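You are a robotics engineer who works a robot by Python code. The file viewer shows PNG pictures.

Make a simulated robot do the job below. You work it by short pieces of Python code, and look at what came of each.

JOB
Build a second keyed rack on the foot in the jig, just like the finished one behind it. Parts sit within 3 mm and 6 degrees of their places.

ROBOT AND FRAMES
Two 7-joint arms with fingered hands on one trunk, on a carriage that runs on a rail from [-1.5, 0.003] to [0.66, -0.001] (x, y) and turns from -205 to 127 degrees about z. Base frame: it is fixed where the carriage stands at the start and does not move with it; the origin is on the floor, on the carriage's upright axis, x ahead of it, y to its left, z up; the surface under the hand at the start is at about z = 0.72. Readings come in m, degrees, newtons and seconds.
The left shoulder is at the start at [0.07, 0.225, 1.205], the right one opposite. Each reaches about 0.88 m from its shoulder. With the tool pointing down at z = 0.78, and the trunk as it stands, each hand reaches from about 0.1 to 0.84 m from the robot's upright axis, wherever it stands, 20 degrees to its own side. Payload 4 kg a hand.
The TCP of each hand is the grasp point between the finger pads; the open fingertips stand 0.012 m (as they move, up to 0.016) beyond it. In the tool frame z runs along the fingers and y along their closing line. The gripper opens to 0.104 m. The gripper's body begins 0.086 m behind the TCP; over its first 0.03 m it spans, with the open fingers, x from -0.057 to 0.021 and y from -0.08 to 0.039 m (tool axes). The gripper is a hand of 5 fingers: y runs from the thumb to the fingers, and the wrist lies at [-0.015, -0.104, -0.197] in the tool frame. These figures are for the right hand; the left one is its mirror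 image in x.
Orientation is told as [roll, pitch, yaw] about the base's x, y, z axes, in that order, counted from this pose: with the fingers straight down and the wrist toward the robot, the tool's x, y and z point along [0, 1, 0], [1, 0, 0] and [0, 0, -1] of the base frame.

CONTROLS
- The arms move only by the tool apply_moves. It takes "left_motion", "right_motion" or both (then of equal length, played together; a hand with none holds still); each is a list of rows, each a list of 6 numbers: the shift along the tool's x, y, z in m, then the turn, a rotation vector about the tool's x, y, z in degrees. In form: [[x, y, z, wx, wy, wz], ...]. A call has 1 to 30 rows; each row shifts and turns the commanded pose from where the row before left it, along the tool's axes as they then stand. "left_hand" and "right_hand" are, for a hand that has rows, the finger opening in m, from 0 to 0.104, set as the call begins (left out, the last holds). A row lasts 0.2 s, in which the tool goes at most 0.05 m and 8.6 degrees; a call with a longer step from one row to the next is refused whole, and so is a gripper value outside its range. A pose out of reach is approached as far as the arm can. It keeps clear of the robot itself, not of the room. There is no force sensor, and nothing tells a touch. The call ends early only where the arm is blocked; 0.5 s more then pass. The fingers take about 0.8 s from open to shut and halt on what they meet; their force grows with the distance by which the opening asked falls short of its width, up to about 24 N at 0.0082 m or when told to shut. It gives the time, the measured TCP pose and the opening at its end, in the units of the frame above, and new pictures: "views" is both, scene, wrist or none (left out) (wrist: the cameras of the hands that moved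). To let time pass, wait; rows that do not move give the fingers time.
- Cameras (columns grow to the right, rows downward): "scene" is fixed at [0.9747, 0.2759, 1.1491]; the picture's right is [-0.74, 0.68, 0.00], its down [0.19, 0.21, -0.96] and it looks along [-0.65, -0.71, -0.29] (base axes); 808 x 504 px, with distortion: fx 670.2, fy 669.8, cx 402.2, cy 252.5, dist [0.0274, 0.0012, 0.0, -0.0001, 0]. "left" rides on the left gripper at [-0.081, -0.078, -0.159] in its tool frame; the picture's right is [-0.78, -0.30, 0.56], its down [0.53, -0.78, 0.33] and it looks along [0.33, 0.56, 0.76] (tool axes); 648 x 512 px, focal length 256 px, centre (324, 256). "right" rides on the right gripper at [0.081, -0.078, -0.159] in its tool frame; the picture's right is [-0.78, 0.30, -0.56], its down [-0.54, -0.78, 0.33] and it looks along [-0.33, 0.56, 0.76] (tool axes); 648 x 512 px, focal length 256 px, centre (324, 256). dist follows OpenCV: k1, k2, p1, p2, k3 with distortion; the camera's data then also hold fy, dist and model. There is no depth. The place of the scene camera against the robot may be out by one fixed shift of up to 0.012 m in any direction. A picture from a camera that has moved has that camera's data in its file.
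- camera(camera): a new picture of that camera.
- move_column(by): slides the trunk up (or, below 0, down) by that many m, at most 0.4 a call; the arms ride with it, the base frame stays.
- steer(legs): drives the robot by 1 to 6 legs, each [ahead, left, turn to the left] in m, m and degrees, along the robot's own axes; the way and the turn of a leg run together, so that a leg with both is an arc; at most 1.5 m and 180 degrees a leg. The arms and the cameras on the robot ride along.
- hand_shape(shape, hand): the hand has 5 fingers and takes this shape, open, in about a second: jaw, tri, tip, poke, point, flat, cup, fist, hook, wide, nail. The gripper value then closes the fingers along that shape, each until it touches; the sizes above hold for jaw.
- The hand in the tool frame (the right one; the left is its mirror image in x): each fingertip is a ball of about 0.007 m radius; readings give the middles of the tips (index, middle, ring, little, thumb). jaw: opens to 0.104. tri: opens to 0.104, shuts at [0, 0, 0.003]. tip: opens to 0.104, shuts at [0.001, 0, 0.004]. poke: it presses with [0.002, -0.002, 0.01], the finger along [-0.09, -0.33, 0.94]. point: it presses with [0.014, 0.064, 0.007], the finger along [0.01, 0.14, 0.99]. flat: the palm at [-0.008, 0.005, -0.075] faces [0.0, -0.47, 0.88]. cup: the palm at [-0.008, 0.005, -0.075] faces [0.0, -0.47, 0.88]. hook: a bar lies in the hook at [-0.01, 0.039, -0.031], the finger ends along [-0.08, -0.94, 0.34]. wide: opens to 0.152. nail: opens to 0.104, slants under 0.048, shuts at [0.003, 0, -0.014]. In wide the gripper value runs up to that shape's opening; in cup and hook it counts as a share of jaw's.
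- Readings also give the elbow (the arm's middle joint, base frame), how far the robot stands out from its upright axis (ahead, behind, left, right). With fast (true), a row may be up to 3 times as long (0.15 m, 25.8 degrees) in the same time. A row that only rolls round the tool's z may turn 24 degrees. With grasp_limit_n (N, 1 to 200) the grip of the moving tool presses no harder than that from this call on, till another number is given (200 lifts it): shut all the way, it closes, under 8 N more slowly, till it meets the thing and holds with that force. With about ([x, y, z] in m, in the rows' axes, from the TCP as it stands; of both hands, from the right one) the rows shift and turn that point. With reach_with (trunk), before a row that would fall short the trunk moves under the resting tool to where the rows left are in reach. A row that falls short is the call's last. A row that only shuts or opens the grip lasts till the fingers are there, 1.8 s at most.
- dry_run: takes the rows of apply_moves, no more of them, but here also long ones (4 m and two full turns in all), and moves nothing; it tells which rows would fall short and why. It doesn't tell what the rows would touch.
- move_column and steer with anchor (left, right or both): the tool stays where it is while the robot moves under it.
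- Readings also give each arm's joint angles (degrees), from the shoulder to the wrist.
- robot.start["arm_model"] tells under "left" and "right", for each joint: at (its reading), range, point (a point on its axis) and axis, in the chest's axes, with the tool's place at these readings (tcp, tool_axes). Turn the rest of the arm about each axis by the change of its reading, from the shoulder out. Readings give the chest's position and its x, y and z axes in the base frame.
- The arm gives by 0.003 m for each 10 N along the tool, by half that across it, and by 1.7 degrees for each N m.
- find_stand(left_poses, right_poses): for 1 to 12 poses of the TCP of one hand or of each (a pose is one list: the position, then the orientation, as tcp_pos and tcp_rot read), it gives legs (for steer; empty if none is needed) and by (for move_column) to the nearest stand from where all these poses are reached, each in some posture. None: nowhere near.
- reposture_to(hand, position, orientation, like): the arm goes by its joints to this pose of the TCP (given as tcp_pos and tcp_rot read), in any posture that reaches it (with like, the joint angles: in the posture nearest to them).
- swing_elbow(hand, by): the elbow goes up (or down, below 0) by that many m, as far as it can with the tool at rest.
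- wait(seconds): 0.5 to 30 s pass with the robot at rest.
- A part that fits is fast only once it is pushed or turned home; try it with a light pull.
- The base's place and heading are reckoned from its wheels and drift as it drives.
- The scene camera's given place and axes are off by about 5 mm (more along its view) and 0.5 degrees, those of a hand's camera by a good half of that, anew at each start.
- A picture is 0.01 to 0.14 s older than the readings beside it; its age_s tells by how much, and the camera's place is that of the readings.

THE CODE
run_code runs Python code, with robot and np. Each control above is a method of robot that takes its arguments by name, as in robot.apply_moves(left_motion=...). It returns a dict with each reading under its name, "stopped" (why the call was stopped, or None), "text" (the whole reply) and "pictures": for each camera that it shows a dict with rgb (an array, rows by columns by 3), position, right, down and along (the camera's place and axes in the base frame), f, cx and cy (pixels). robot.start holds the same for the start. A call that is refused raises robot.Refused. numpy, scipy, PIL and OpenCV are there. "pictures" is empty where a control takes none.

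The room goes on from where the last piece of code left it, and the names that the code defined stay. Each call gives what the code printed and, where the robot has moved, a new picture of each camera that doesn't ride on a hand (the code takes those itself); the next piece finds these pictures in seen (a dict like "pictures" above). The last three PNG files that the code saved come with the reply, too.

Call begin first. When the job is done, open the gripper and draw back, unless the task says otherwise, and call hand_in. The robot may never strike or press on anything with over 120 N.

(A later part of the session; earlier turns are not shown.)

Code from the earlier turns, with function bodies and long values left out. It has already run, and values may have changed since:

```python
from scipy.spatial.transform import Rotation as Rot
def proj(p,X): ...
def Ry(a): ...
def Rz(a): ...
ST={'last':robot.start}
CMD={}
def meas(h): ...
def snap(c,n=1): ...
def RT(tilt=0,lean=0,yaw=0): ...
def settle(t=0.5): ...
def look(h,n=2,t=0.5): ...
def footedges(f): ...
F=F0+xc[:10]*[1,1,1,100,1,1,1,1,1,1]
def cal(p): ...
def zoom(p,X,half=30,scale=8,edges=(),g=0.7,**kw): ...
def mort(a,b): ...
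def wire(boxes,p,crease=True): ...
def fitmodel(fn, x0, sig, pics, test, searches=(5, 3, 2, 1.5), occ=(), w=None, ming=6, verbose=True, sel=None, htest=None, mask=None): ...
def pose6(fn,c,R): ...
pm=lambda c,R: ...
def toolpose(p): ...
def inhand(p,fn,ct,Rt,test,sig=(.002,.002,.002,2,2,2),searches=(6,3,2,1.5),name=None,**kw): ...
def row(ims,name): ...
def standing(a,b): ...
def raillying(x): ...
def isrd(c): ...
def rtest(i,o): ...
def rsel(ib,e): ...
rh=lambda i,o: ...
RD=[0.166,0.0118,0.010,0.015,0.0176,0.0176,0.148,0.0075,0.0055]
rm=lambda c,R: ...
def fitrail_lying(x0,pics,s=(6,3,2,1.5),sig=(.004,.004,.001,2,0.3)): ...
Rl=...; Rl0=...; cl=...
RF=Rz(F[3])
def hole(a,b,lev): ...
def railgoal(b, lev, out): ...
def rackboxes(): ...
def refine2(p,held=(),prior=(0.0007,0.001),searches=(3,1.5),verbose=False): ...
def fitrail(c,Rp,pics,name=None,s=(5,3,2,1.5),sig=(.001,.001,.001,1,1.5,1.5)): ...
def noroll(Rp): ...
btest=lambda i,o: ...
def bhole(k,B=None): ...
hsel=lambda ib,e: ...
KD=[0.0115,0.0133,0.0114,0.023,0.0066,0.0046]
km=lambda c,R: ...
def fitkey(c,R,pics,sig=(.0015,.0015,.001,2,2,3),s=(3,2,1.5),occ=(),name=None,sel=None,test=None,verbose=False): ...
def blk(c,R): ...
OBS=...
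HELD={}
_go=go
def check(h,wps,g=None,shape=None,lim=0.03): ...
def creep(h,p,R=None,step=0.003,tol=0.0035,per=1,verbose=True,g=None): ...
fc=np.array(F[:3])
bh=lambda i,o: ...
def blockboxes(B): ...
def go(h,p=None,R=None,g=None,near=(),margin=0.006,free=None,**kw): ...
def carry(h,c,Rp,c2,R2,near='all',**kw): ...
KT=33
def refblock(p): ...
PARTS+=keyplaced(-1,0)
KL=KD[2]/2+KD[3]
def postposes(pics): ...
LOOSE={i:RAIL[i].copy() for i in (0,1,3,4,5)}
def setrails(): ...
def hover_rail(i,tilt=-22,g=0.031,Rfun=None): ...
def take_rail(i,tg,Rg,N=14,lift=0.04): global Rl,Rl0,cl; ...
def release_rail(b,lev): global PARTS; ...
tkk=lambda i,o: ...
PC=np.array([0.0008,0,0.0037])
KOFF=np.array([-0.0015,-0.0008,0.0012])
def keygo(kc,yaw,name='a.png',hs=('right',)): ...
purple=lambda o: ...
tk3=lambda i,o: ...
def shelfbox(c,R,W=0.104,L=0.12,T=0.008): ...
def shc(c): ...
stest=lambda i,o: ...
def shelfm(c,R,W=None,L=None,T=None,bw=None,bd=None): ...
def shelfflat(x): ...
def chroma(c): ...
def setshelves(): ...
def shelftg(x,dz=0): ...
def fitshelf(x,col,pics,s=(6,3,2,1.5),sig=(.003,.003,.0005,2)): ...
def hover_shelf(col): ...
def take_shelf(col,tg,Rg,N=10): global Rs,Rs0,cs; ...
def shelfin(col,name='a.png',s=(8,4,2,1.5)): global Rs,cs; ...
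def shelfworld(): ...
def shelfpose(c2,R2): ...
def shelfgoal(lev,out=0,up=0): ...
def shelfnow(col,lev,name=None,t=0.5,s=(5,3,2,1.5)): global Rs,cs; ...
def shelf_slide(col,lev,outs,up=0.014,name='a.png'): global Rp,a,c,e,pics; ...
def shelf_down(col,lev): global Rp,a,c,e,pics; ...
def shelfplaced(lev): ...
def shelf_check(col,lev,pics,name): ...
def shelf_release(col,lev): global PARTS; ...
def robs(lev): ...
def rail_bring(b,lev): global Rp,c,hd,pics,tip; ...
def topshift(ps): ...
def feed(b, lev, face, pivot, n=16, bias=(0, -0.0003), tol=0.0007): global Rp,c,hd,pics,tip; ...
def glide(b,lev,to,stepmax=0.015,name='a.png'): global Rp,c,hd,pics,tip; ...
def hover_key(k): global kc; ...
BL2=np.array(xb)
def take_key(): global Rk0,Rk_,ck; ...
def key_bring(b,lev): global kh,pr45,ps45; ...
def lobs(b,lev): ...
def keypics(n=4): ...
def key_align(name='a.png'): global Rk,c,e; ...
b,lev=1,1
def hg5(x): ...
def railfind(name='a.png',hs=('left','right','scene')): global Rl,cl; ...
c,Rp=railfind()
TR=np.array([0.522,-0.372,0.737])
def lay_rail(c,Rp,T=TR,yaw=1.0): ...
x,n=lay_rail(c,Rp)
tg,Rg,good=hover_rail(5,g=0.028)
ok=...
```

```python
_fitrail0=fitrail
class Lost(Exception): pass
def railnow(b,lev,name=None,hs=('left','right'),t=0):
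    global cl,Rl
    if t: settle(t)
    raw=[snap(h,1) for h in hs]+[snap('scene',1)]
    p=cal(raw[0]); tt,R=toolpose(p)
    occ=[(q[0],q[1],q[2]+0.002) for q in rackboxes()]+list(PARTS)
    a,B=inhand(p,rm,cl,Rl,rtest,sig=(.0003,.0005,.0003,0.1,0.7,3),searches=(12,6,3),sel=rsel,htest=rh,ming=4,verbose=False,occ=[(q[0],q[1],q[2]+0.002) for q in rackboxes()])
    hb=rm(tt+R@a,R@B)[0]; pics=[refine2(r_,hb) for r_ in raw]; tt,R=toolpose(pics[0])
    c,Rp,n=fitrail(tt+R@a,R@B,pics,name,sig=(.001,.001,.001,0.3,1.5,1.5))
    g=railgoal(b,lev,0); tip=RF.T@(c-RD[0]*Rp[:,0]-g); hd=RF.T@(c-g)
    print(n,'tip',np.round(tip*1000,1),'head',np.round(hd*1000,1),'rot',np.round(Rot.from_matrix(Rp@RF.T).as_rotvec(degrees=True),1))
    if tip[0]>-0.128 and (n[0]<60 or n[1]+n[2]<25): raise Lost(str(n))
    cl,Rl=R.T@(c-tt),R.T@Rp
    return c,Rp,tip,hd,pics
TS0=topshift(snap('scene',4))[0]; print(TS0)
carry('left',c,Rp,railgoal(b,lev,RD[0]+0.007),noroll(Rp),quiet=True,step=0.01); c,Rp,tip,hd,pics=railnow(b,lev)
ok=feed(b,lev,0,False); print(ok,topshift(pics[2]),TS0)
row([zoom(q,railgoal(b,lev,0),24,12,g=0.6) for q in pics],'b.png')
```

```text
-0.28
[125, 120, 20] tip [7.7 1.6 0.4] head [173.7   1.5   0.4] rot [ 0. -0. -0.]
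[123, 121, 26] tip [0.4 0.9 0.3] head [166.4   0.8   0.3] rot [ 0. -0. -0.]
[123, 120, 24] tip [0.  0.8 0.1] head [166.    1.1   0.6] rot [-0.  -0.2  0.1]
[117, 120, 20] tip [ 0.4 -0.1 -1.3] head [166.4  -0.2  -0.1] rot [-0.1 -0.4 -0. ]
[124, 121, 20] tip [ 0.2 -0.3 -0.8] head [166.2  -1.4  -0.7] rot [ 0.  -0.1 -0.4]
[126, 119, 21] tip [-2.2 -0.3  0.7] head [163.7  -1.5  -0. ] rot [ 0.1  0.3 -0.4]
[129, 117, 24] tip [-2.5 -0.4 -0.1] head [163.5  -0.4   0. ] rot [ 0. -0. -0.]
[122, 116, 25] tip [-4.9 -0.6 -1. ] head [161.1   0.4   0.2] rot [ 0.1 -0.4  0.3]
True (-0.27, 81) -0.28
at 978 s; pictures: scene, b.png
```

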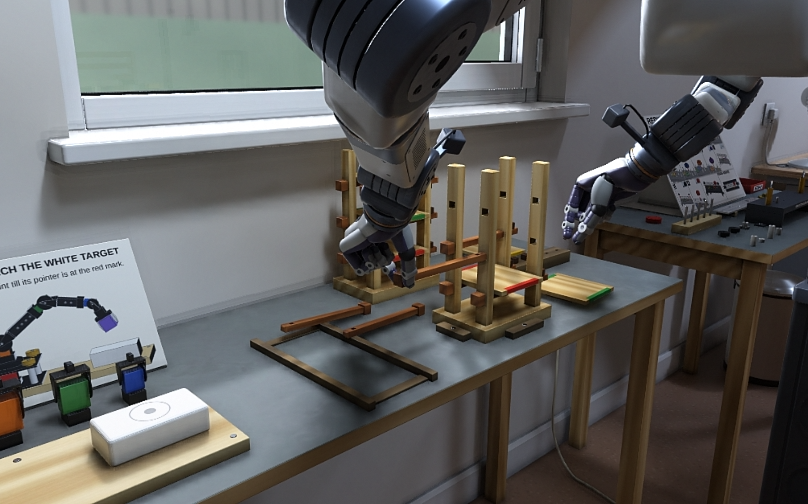

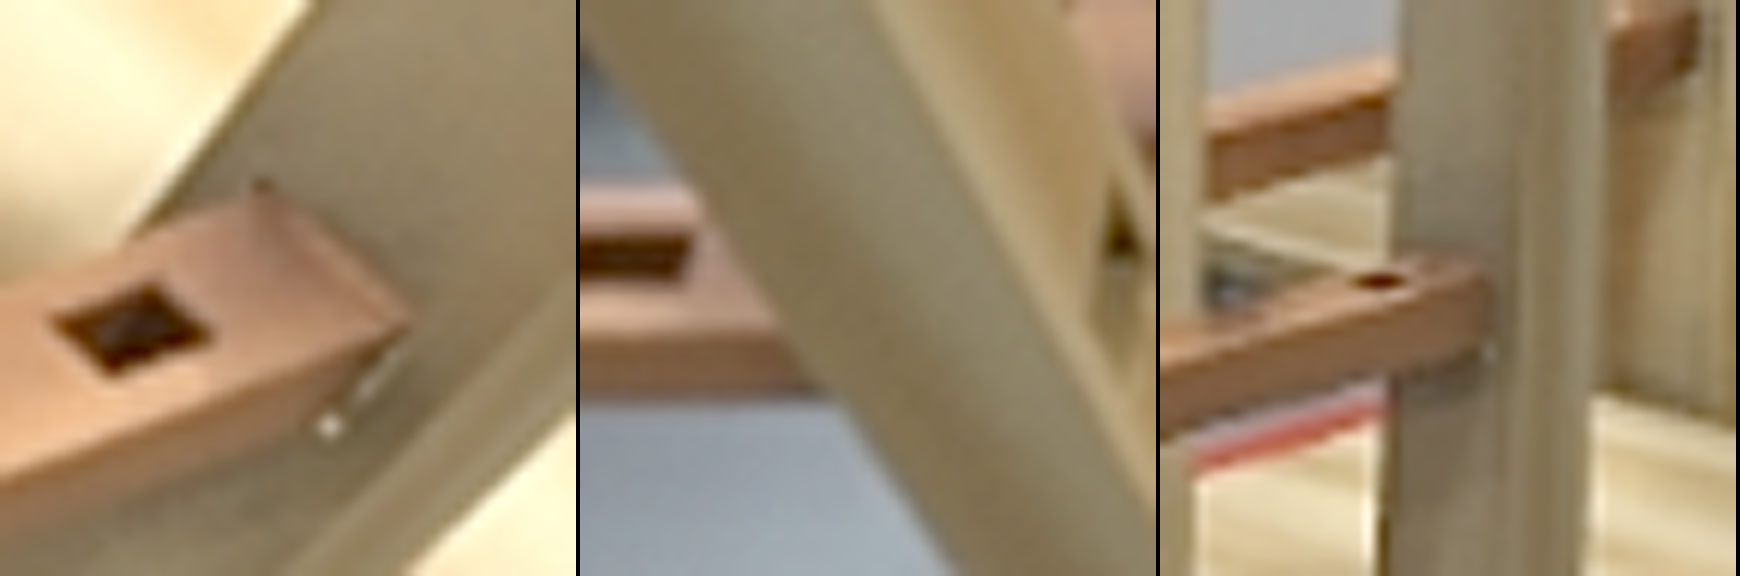

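```python
check('left',[(CMD['left'][0]-[0.15,0,0],CMD['left'][1])],lim=0.05)
ok=glide(b,lev,-0.010,0.005) and glide(b,lev,-0.119) and feed(b,lev,-0.124,True); print(ok,topshift(pics[2]))
row([zoom(q,hole(-1,b,lev)+[0.008,0,0],24,12,g=0.6) for q in pics],'b.png')
```

```text
[ 0.25  -0.37   0.857] {'rack': (np.float64(11.7), 1.0, 0), 'rail': (np.float64(19.0), 1.0, 2)}
[122, 106, 18] tip [-9.1 -0.3 -0. ] head [156.9  -0.8  -0.8] rot [ 0.1  0.3 -0.2]
[89, 104, 25] tip [-24.1   1.8   3.6] head [141.8  -0.8  -1.5] rot [ 0.2  1.7 -0.9]
[83, 124, 18] tip [-40.   -0.4   0.6] head [126.   -0.6   0.1] rot [ 0.3  0.2 -0.1]
[84, 126, 14] tip [-53.9  -1.1  -0.1] head [112.1   0.3   0.1] rot [ 0.4 -0.1  0.5]
[93, 129, 7] tip [-69.8  -1.1  -0.5] head [96.2  1.5  1.8] rot [ 0.4 -0.8  0.9]
[92, 124, 10] tip [-84.1  -1.2  -0.5] head [81.9 -0.  -0.5] rot [ 0.5 -0.   0.4]
[92, 120, 17] tip [-99.1  -1.5  -1.3] head [66.9  0.   0.2] rot [ 0.5 -0.5  0.5]
[90, 117, 12] tip [-114.3   -0.8   -1.4] head [51.7 -0.1  0.5] rot [ 0.4 -0.7  0.3]
[89, 106, 16] tip [-118.8   -1.1   -0. ] head [47.2  0.4 -0.2] rot [0.5 0.1 0.5]
[81, 110, 13] tip [-122.9    0.    -0.9] head [43.1 -0.1  0.4] rot [ 0.3 -0.4 -0. ]
[81, 94, 17] tip [-125.3   -0.2    0.4] head [40.7 -0.2 -0.3] rot [0.2 0.3 0. ]
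[81, 97, 18] tip [-125.4   -0.3    0.4] head [40.6  0.  -0.4] rot [0.2 0.3 0.1]
[81, 106, 17] tip [-125.4   -0.3    0.3] head [40.6 -0.  -0.2] rot [0.1 0.2 0.1]
[76, 104, 18] tip [-126.     0.7   -0.3] head [40.  -0.8  0.3] rot [-0.  -0.2 -0.5]
  blocked: short 2.0 tops 0.2
[87, 99, 14] tip [-125.5    0.4   -0.4] head [40.5  0.7  2.4] rot [-0.1 -1.   0.1]
[87, 103, 15] tip [-125.5    0.4   -0.7] head [40.5  0.9  2.6] rot [-0.3 -1.2  0.2]
  blocked: short 2.6 tops -0.2
[82, 111, 13] tip [-123.3    0.3   -0.8] head [42.7 -0.3  0.9] rot [-0.4 -0.6 -0.2]
[80, 106, 15] tip [-122.7    0.4   -0.3] head [43.3 -0.6  0.1] rot [-0.4 -0.1 -0.4]
[91, 107, 16] tip [-124.3   -0.3    2.2] head [41.7  0.5  0.7] rot [-0.5  0.5  0.2]
[87, 109, 16] tip [-124.3   -0.2    1.7] head [41.7  0.7  1. ] rot [-0.6  0.2  0.3]
[88, 106, 15] tip [-124.7   -0.3   -1.5] head [41.2  0.8  1.9] rot [-0.7 -1.2  0.3]
[83, 100, 12] tip [-123.4   -0.2   -2.6] head [42.5 -0.2  1.2] rot [-0.7 -1.3  0. ]
[87, 109, 13] tip [-123.3   -0.4   -1. ] head [42.7 -0.1  0.5] rot [-0.8 -0.5  0.1]
[90, 110, 15] tip [-123.2   -0.5    1.5] head [42.8  0.2  0.1] rot [-0.8  0.5  0.2]
[82, 107, 16] tip [-123.5    1.1    0.8] head [42.5 -0.4  0.9] rot [-0.9 -0.  -0.5]
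[84, 106, 13] tip [-123.7    1.    -0.2] head [42.3 -0.4  1.3] rot [-0.9 -0.5 -0.5]
[83, 108, 13] tip [-123.7    0.7   -0.3] head [42.3 -0.3  1.4] rot [-1.  -0.6 -0.4]
False (-0.41, 25)
at 997 s; pictures: scene, a.png, b.png
```

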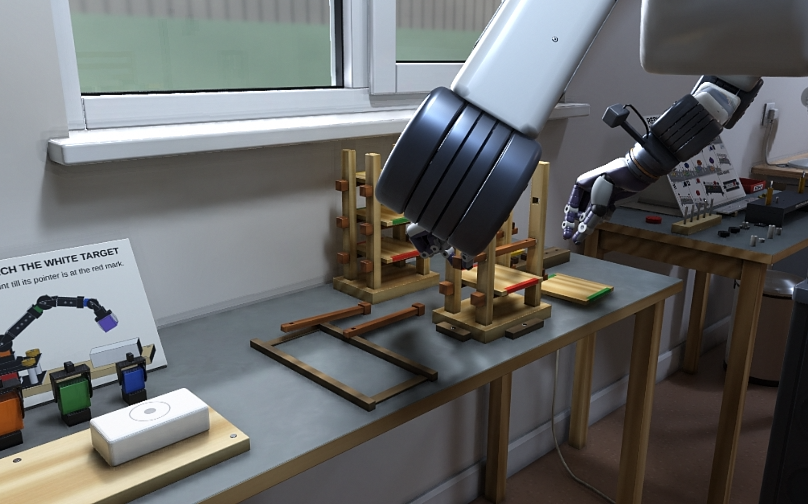

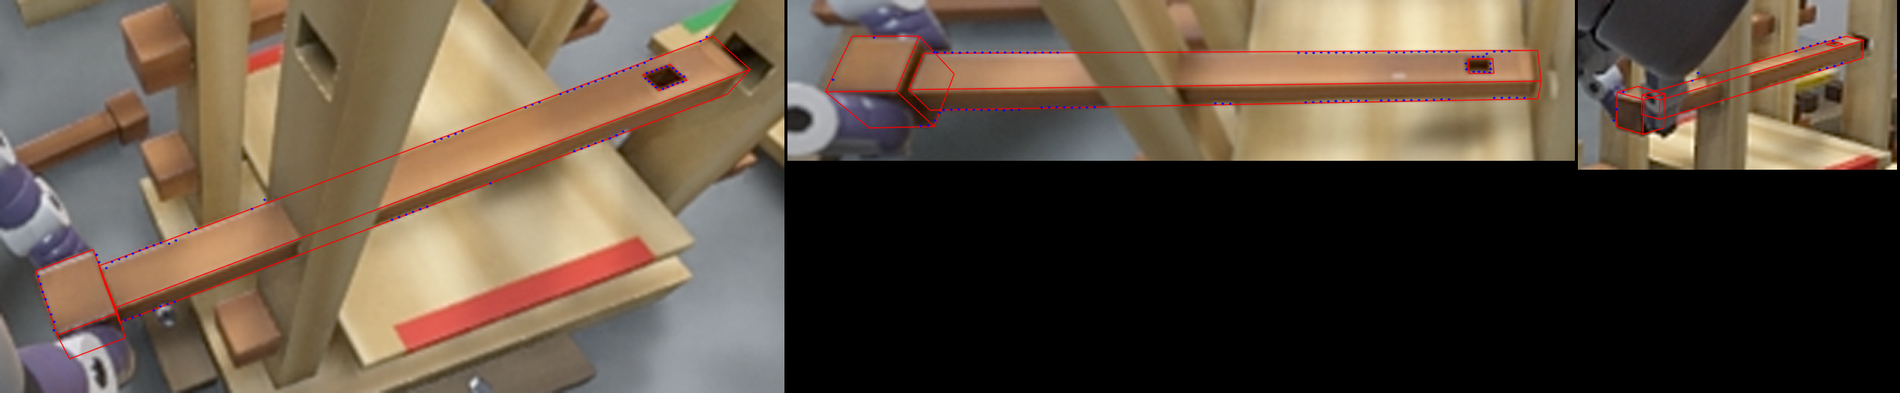

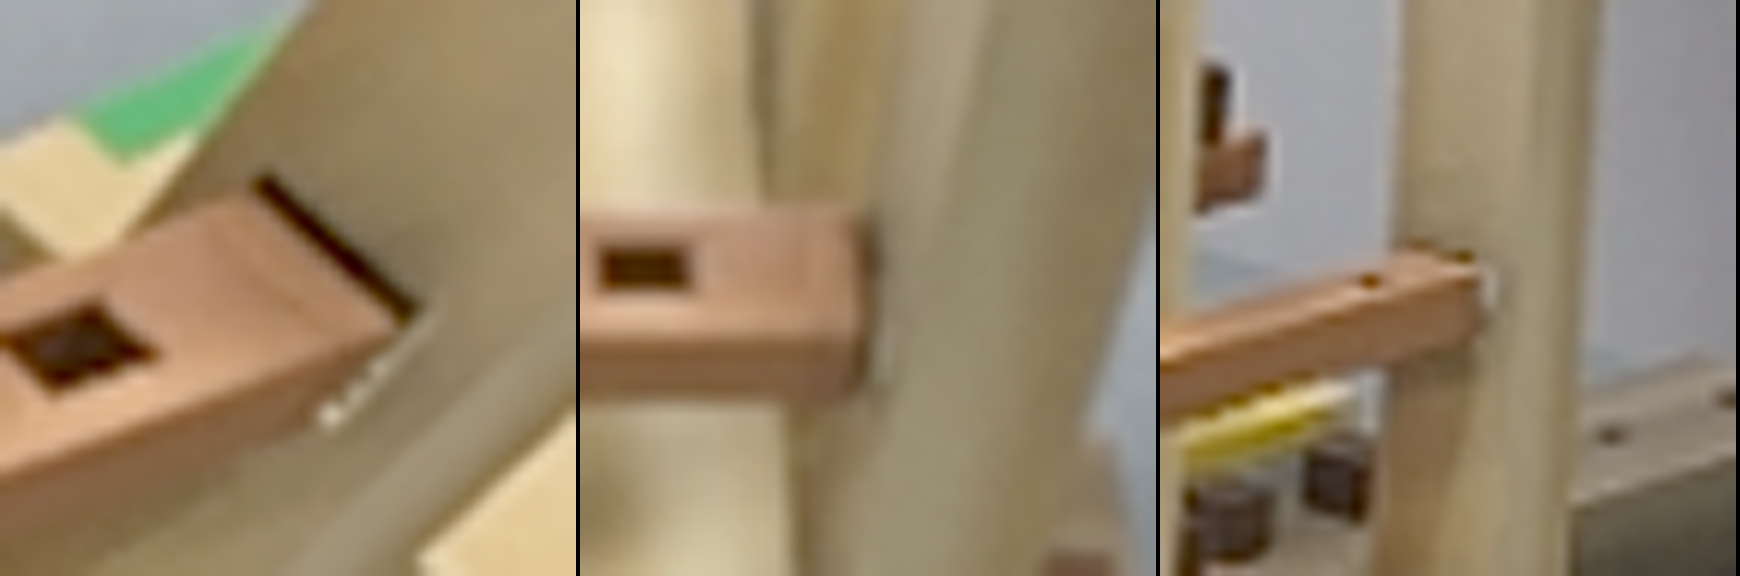

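```python
pics=[refine2(snap(h,3),rm(c,Rp)[0],verbose=True) for h in ('left','right','scene')]
PARTS+=rm(c,Rp)[0]; PP=postposes(pics); PARTS=PARTS[:-2]
print(meas('left')[0]-CMD['left'][0],ST['last']['left_fingertips'],cl)
row([zoom(pics[0],mort(1,1),30,10,wire(rackboxes(),pics[0]),g=0.6),zoom(pics[1],mort(1,1)+[0,0,0.18],30,10,wire(rackboxes(),pics[1])+[e_[:2] for e_ in pm(*standing(1,1)[:2])[1]],g=0.6),zoom(pics[2],fc,(70,40),7,footedges(F)[:4],g=0.6)],'a.png')
```

```text
left [-0.2  0.2 -0.5] [-0.06 -0.07 -0.1 ] 605 0.18
right [ 0.1  0.4 -0.4] [ 0.02 -0.02 -0.02] 400 0.18
scene [-0.1  0.1 -0. ] [-0.    0.02  0.  ] 153 0.1
(1, -1) [174, 159, 31] holes [[-0.2, -0.1, -0.6], [-0.1, -0.1, -0.6], [-0.1, -0.1, -0.6]] rot [0.03 0.04 0.72]
(-1, -1) [217, 78, 17] holes [[-0.1, 0.2, -0.0], [-0.1, 0.1, -0.0], [-0.1, 0.1, -0.0]] rot [0.01 0.02 0.76]
(1, 1) [232, 220, 48] holes [[0.0, -0.2, -0.8], [0.1, -0.2, -0.8], [0.2, -0.2, -0.8]] rot [-0.01  0.07  1.93]
(-1, 1) [196, 141, 107] holes [[-0.6, -0.3, -0.1], [-0.3, -0.2, -0.1], [-0.1, -0.1, -0.1]] rot [-0.08  0.21  0.06]
[0.0003 0.001  0.0015] [[-0.0013, 0.0128, 0.0042], [0.0072, -0.0026, -0.0584], [0.0253, -0.0042, -0.0655], [0.0373, -0.0052, -0.0695], [-0.0013, -0.0134, 0.003]] [-0.0091 -0.0019  0.0037]
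at 997 s; pictures: a.png
```

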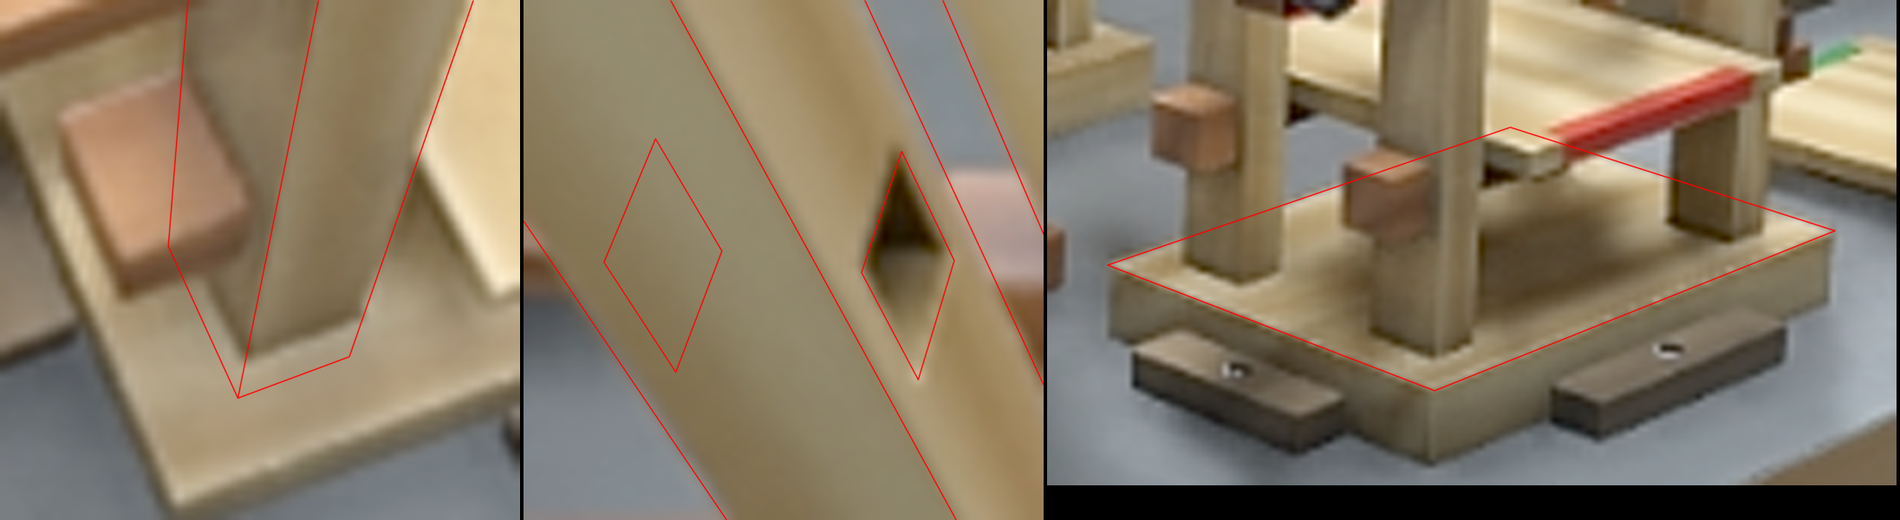

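```python
def feed(b,lev,face,pivot,n=24,bias=(-0.0001,-0.0004),tol=0.00055):
    global c,Rp,tip,hd,pics
    fails=0; tries=[(0,0),(0,-0.0004),(0,0.0004),(-0.0004,0),(0.0004,0)]
    for i in range(n):
        d=tip[0]-face
        if d<-0.0045: return True
        er=np.array([0,tip[1]-bias[0]-tries[fails%5][0],tip[2]-bias[1]-tries[fails%5][1]]); err=np.abs(er).max()
        lat=er*(hd[0]+0.008)/(-tip[0]-0.008)*0.7 if pivot else -er*0.8
        if d<-0.0026: dx=-0.003; lat*=0.0
        elif d>0.0025: dx=0.0010-d
        elif err<tol: dx=-min(0.0035,d+0.0036); lat*=0.0
        elif err<0.0011 and d>0: dx=-0.0008-d          # let the nose into the mouth
        elif d<-0.0012: dx=0.0005
        else: dx=0
        x0=tip[0]
        _go('left',CMD['left'][0]+RF@(lat+[dx,0,0]),step=0.005,quiet=True)
        c,Rp,tip,hd,pics=railnow(b,lev); ts=np.nan_to_num(topshift(pics[2])[0]-TS0); short=tip[0]-(x0+dx)
        if abs(ts)>1.0 or (dx<-0.002 and short>0.0012 and -0.0026<tip[0]-face<0.001):
            back=max(short,0)+0.0003+min(abs(ts)*0.0006,0.003); fails+=1
            print('  blocked: short',round(short*1000,1),'tops',round(ts,1)); _go('left',CMD['left'][0]+RF[:,0]*back,quiet=True); c,Rp,tip,hd,pics=railnow(b,lev)
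            ts=topshift(pics[2])[0]-TS0
            if abs(ts)>1.5: print('rack stays shifted',ts); return False
    return tip[0]-face<-0.0045
c,Rp,tip,hd,pics=railnow(b,lev,'a.png')
ok=feed(b,lev,-0.124,True,n=14); print(ok,topshift(pics[2]),cl,ST['last']['left_fingertips'])
row([zoom(q,hole(-1,b,lev)+[0.008,0,0],24,12,g=0.6) for q in pics],'b.png')
```

```text
[79, 106, 13] tip [-123.6    0.8   -0.3] head [42.3 -0.4  1.4] rot [-1.  -0.6 -0.4]
[92, 106, 16] tip [-124.4   -0.7    1. ] head [41.5  0.9  1.5] rot [-1.  -0.2  0.6]
[91, 103, 17] tip [-124.7   -1.1    1.3] head [41.3  1.3  1.7] rot [-1.  -0.1  0.8]
[91, 101, 14] tip [-124.6   -0.8   -0.2] head [41.4  0.8  1.8] rot [-1.  -0.7  0.6]
[84, 104, 12] tip [-124.6   -0.6   -0.2] head [41.4  0.6  1.8] rot [-1.1 -0.7  0.4]
[80, 99, 16] tip [-126.3    0.2   -0.6] head [39.7 -0.2  1.2] rot [-1.  -0.6 -0.2]
  blocked: short 1.3 tops -0.1
[84, 96, 16] tip [-126.6   -0.    -0.3] head [39.4 -0.1  1.7] rot [-0.9 -0.7 -0. ]
[79, 96, 16] tip [-126.4    0.2   -0.9] head [39.6 -0.2  1.3] rot [-1.  -0.7 -0.1]
[85, 99, 16] tip [-126.6   -0.1   -0.4] head [39.4 -0.   1.6] rot [-0.9 -0.7 -0. ]
[81, 98, 17] tip [-126.3    0.1   -0.7] head [39.7 -0.5  1.1] rot [-0.9 -0.6 -0.2]
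[81, 104, 17] tip [-129.6    0.1   -0.7] head [36.4 -0.5  0.5] rot [-0.9 -0.4 -0.2]
True (-0.19, 16) [-0.0082 -0.0017  0.0042] [[-0.0008, 0.0132, 0.0048], [0.0072, -0.0026, -0.0584], [0.0253, -0.0042, -0.0655], [0.0373, -0.0052, -0.0695], [0.0005, -0.0146, 0.0018]]
at 1002 s; pictures: scene, a.png, b.png
```

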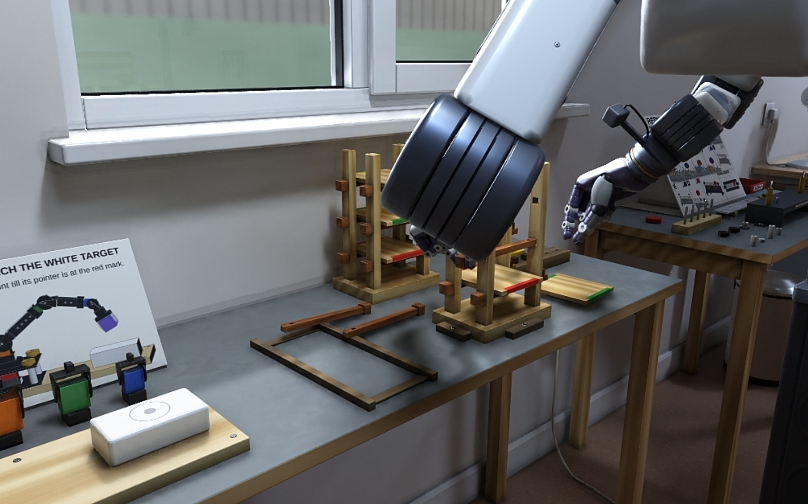

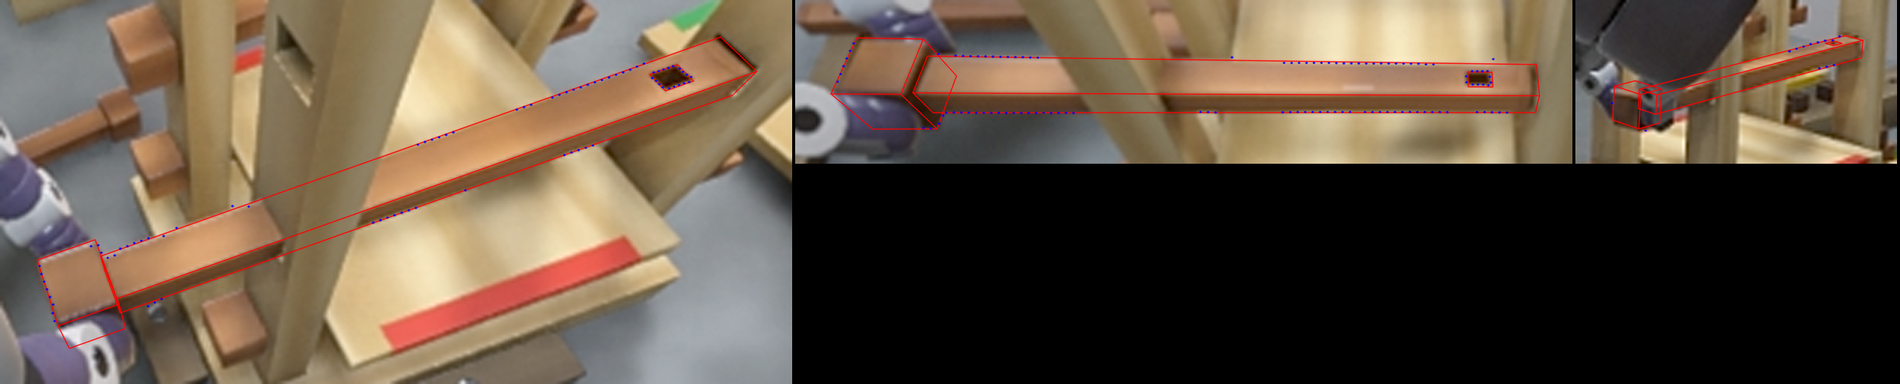

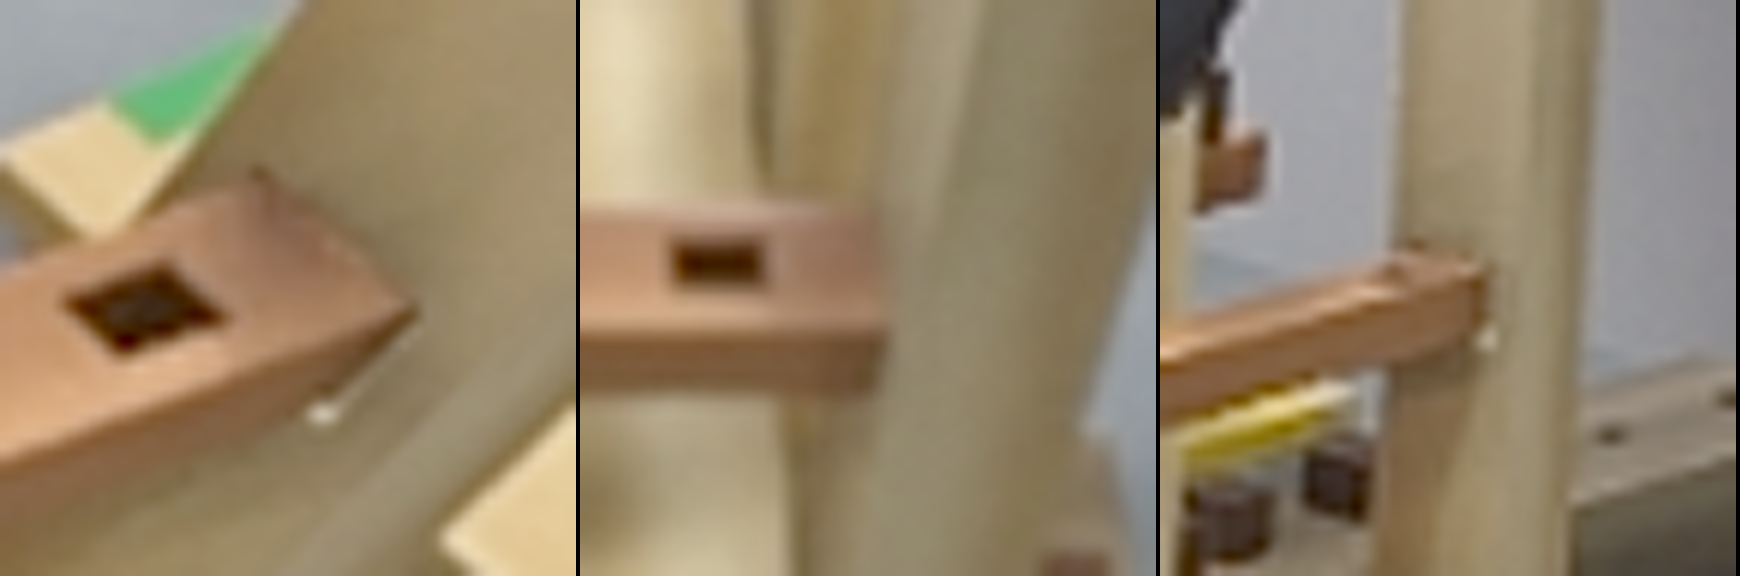

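```python
import inspect
print(glide(b,lev,-0.162,0.011))
```

```text
[65, 83, 10] tip [-140.8    0.    -1. ] head [25.2 -0.6  0.3] rot [-0.9 -0.4 -0.2]
   tops (-0.94, 14)
[58, 68, 9] tip [-150.5    0.    -0.4] head [15.5 -0.4 -0.2] rot [-1.1 -0.1 -0.2]
   tops (nan, 0)
[49, 70, 2] tip [-160.8   -3.    -4.6] head [ 5.1 -0.   0.3] rot [-1.1 -1.7  1. ]
   tops (nan, 0)
[50, 72, 1] tip [-163.4   -0.9   -1.3] head [ 2.6 -0.3  0.1] rot [-1.2 -0.5  0.2]
   tops (nan, 0)
True
at 1005 s; pictures: scene, a.png
```

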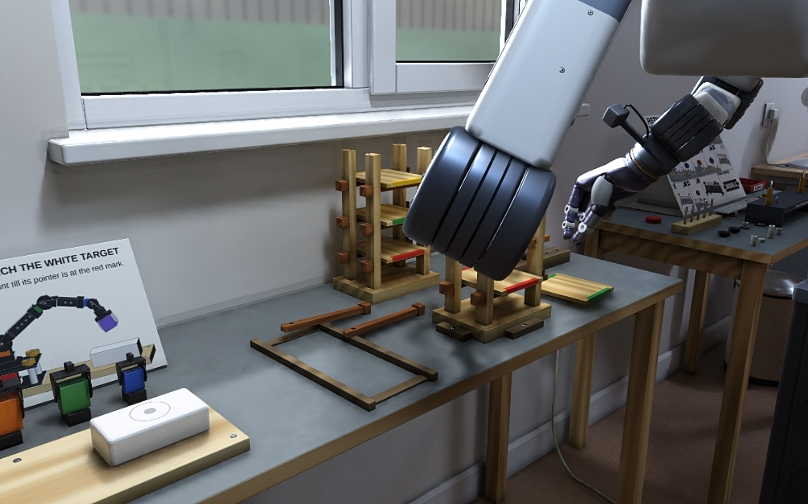

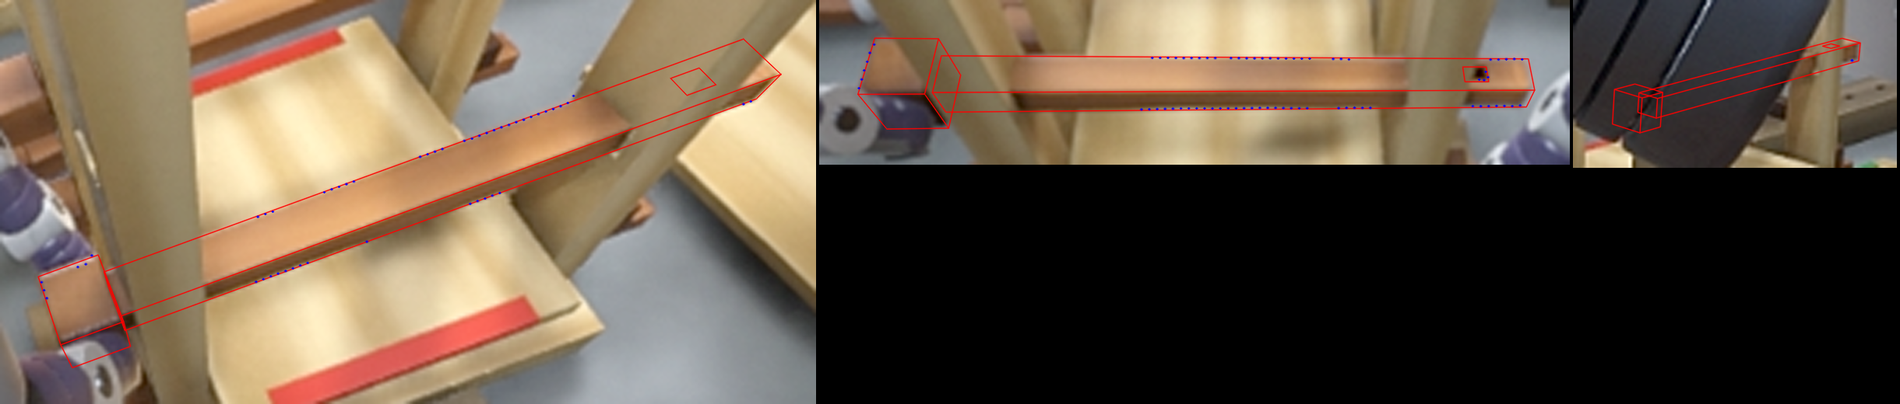

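```python
creep('left',CMD['left'][0]-RF[:,0]*(hd[0]+0.0012),step=0.002,tol=0.0025)
c,Rp,tip,hd,pics=railnow(b,lev,'a.png')
```

```text
creep ok cmd [ 0.2361 -0.3688  0.8549] meas [ 0.2385 -0.3689  0.8554] [-25.1, 0.4, -90.3] lag mm [0.8 2.4]
[52, 78, 1] tip [-165.6   -2.2   -3.2] head [ 0.3 -0.3  0.1] rot [-1.3 -1.1  0.7]
at 1006 s; pictures: scene, a.png
```

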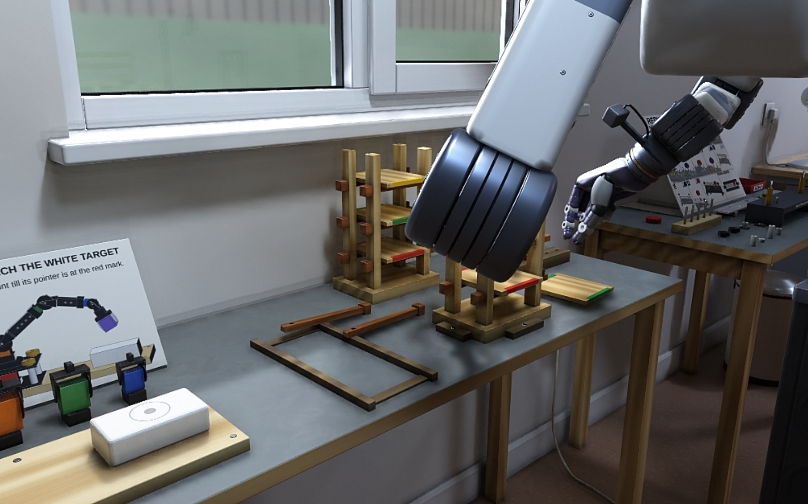

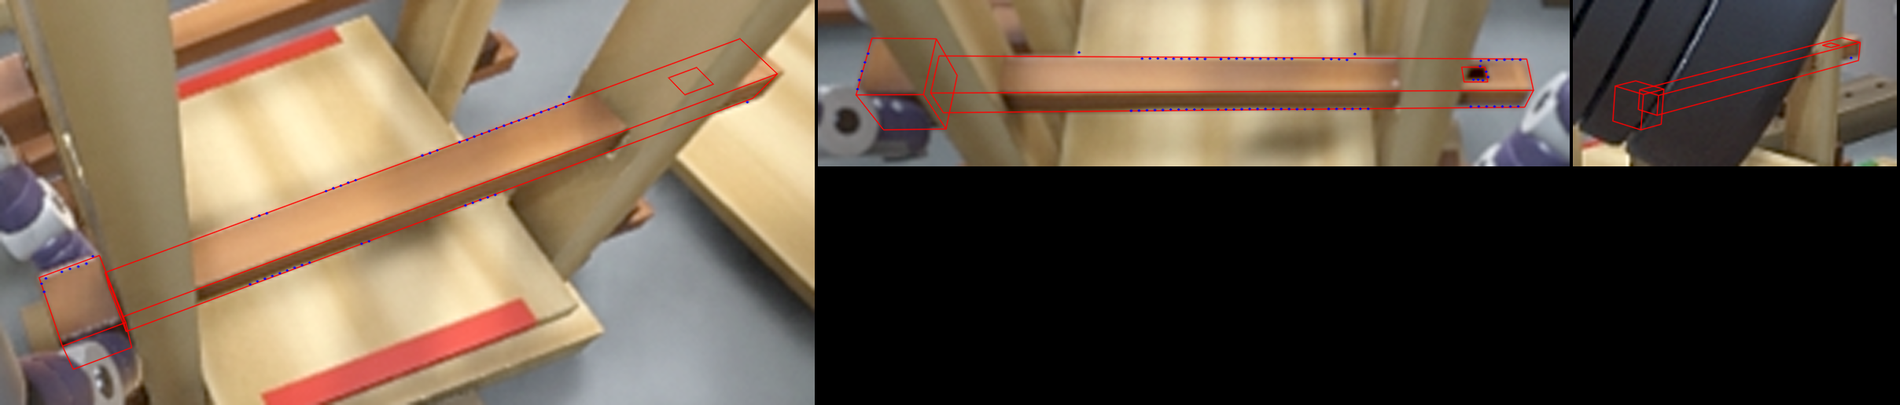

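```python
release_rail(b,lev)
go('left',(0.40,-0.40,0.88),quiet=True)
print(topshift(snap('scene',4)))
go('right',(0,-0.30,0.87),RT(30),quiet=True)
KOFF[2]=0.0028; print(KOFF,KT,PC)
print(hover_key(3))
```

```text
(-0.38, 82)
[-0.0015 -0.0008  0.0028] 33 [0.0008 0.     0.0037]
[5] key [ 0.7  2.6 -0. ] to go [  5.1   2.2 -14.5]
block (array([ 0.    ,  0.0031, -0.0009]), 73)
key not where expected
False
at 1017 s; pictures: scene, b.png
```

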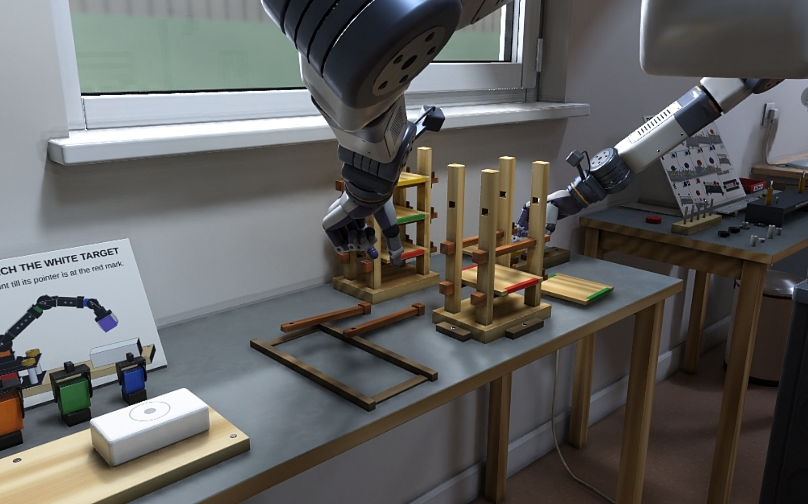

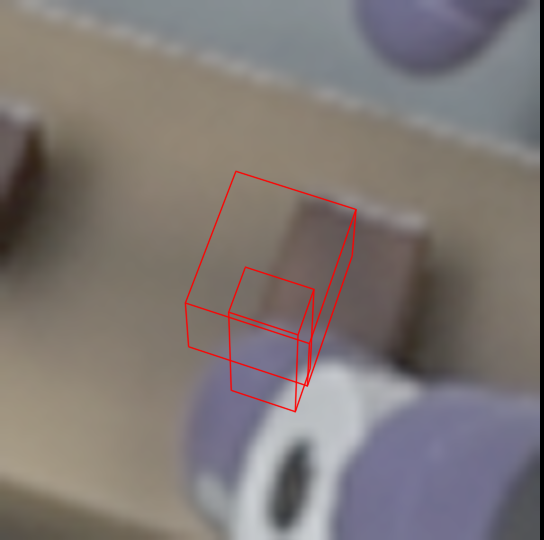

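```python
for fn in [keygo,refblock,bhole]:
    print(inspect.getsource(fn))
print(BL2,KD,KL)
_go('right',CMD['right'][0]+[-0.01,0,0.03],step=0.01,quiet=True)
settle()
pr=cal(snap('right',3)); ps=cal(snap('scene',3))
ww=[]
for k in (3,4,5):
    ww+=wire(km(bhole(k,BL2)+[0,0,KD[2]/2],Rz(BL2[3]))[0],pr)
row([zoom(pr,bhole(3,BL2),150,4,ww,g=0.7)],'a.png')
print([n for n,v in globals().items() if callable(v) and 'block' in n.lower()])
```

```text
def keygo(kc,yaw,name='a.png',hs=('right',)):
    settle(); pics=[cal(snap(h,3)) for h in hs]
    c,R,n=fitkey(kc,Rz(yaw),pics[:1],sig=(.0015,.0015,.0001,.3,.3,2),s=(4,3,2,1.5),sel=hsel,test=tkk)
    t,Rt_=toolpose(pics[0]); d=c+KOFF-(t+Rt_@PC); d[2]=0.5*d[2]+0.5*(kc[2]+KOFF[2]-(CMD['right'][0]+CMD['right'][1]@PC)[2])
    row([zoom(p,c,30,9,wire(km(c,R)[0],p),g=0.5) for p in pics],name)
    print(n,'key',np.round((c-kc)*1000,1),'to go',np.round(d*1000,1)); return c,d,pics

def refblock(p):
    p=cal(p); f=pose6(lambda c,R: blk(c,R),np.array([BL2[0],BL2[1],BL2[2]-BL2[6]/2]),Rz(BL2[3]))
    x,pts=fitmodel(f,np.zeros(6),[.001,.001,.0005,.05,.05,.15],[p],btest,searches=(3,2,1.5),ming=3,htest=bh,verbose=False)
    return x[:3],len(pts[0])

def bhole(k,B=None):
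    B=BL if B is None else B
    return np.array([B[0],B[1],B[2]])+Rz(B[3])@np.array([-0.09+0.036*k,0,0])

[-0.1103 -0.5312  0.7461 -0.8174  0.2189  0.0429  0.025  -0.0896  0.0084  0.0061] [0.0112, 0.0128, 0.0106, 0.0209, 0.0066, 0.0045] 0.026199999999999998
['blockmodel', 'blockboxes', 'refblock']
at 1019 s; pictures: scene, a.png
```

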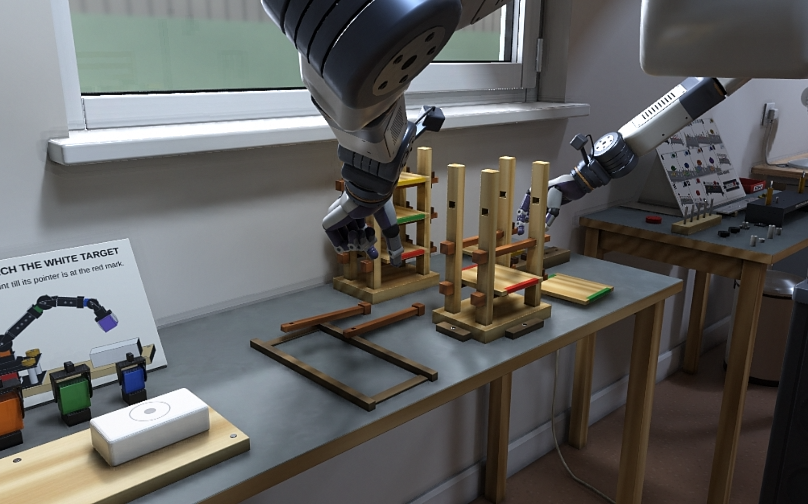

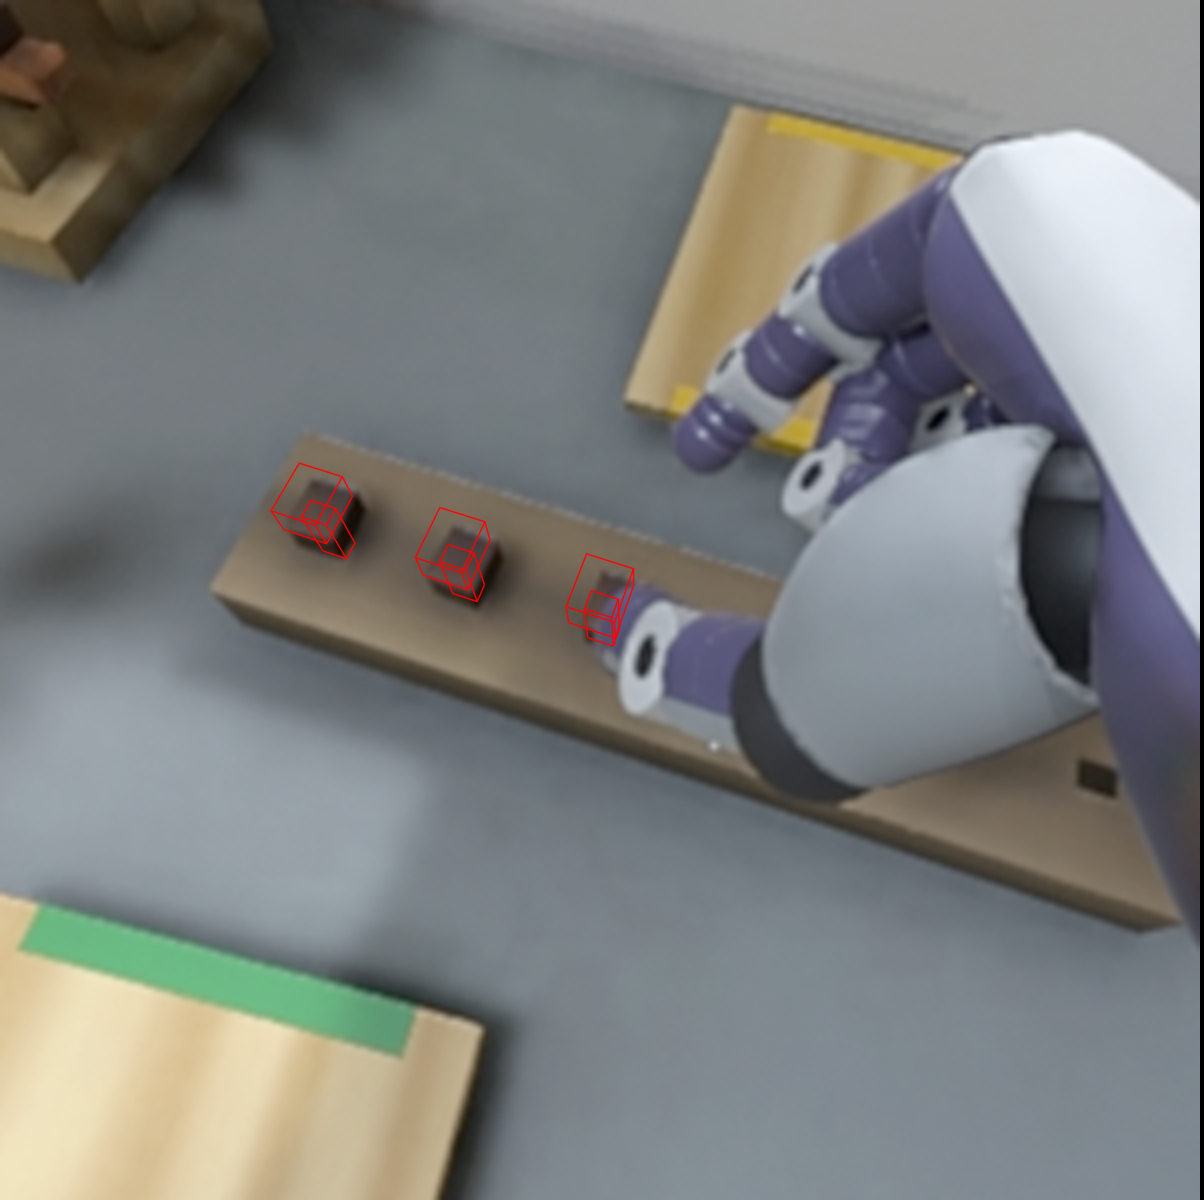

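```python
def fitblock(pics,B,sig=(.005,.005,.0003,.05,.05,2),s=(10,6,4,3,2,1.5),name=None):
    c0=np.array([B[0],B[1],B[2]-B[6]/2]); f=pose6(lambda c,R: blk(c,R),c0,Rz(B[3]))
    x,pts=fitmodel(f,np.zeros(6),list(sig),pics,btest,searches=s,ming=3,htest=bh,verbose=False)
    N=np.array(B,float); N[:3]+=x[:3]; N[3]+=x[5]
    if name: row([zoom(p,c0+x[:3],140,3,wire(f(x)[0],p),g=0.7) for p in pics],name)
    print('block',np.round(x[:3]*1000,1),np.round(x[3:],2),[len(q) for q in pts]); return N
Bt=np.array(BL2); Bt[0]-=0.004; Bt[1]+=0.003
N=fitblock([pr],Bt,name='a.png'); print(N)
for k in (4,5):
    c,R,n=fitkey(bhole(k,N)+[0,0,KD[2]/2],Rz(N[3]),[pr],sig=(.0015,.0015,.0001,.3,.3,2),s=(4,3,2,1.5),sel=hsel,test=tkk); print(n,(c-bhole(k,N))*1000)
```

```text
block [-1.2  0.4 -0.1] [-0.    0.01  0.04] [127]
[-0.1155 -0.5277  0.7461 -0.7736  0.2189  0.0429  0.025  -0.0896  0.0084  0.0061]
[15] [0.8138 0.1228 5.302 ]
[14] [ 0.4954 -0.8088  5.3038]
at 1019 s; pictures: a.png
```

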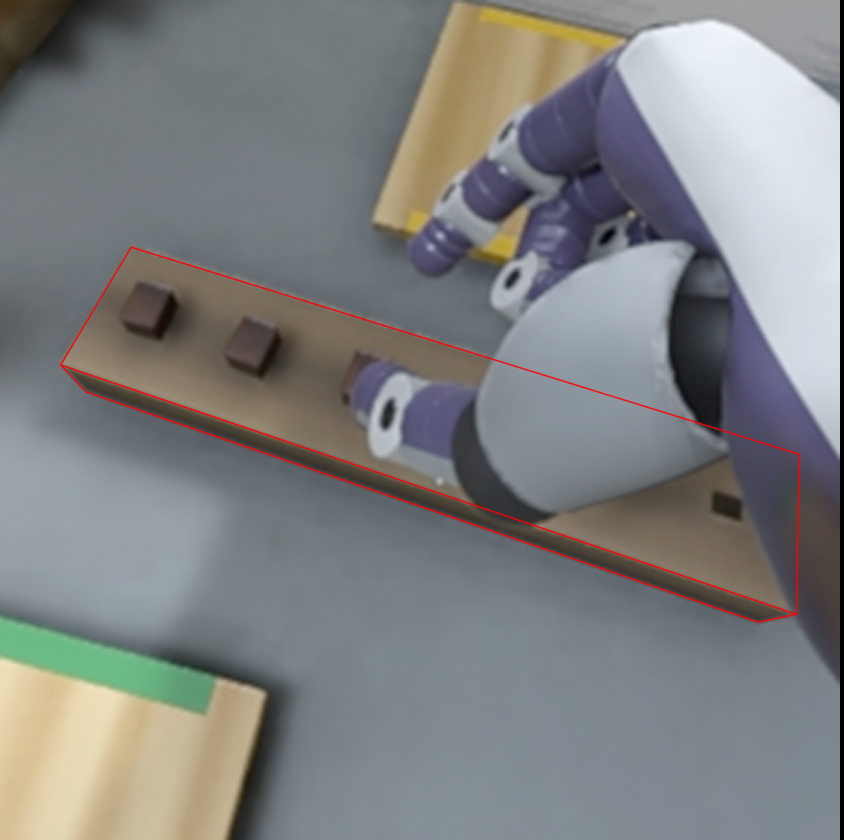

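```python
BL2=N.copy(); print(OBS.keys()); OBS['block']=blockboxes(BL2)
print(hover_key(3)); print(ST['last']['right_fingertips'])
```

```text
dict_keys(['table', 'wall', 'sill', 'model', 'poster', 'board', 'rack', 'block', 'rails', 'tray', 'shelves', 'posts', 'rail'])
[11] key [ 0.4 -0.9  0. ] to go [  4.8  -1.  -14.4]
block (array([ 0.0001, -0.0005, -0.0004]), 87)
creep ok cmd [-0.1007 -0.5299  0.7569] meas [-0.1003 -0.5307  0.7579] [32.8, 0.2, -90.8] lag mm [-0.1  0.1  1. ]
[13] key [ 1.1 -0.8  0. ] to go [ 0.2  0.9 -0.8]
block [ 0.0008 -0.0005 -0.0006] 94
True
[[-0.0004, 0.02, 0.0043], [-0.0073, -0.0045, -0.0473], [-0.0253, -0.0062, -0.0552], [-0.0369, -0.0082, -0.0615], [0.0, -0.0209, 0.0034]]
at 1025 s; pictures: scene, b.png, a.png
```

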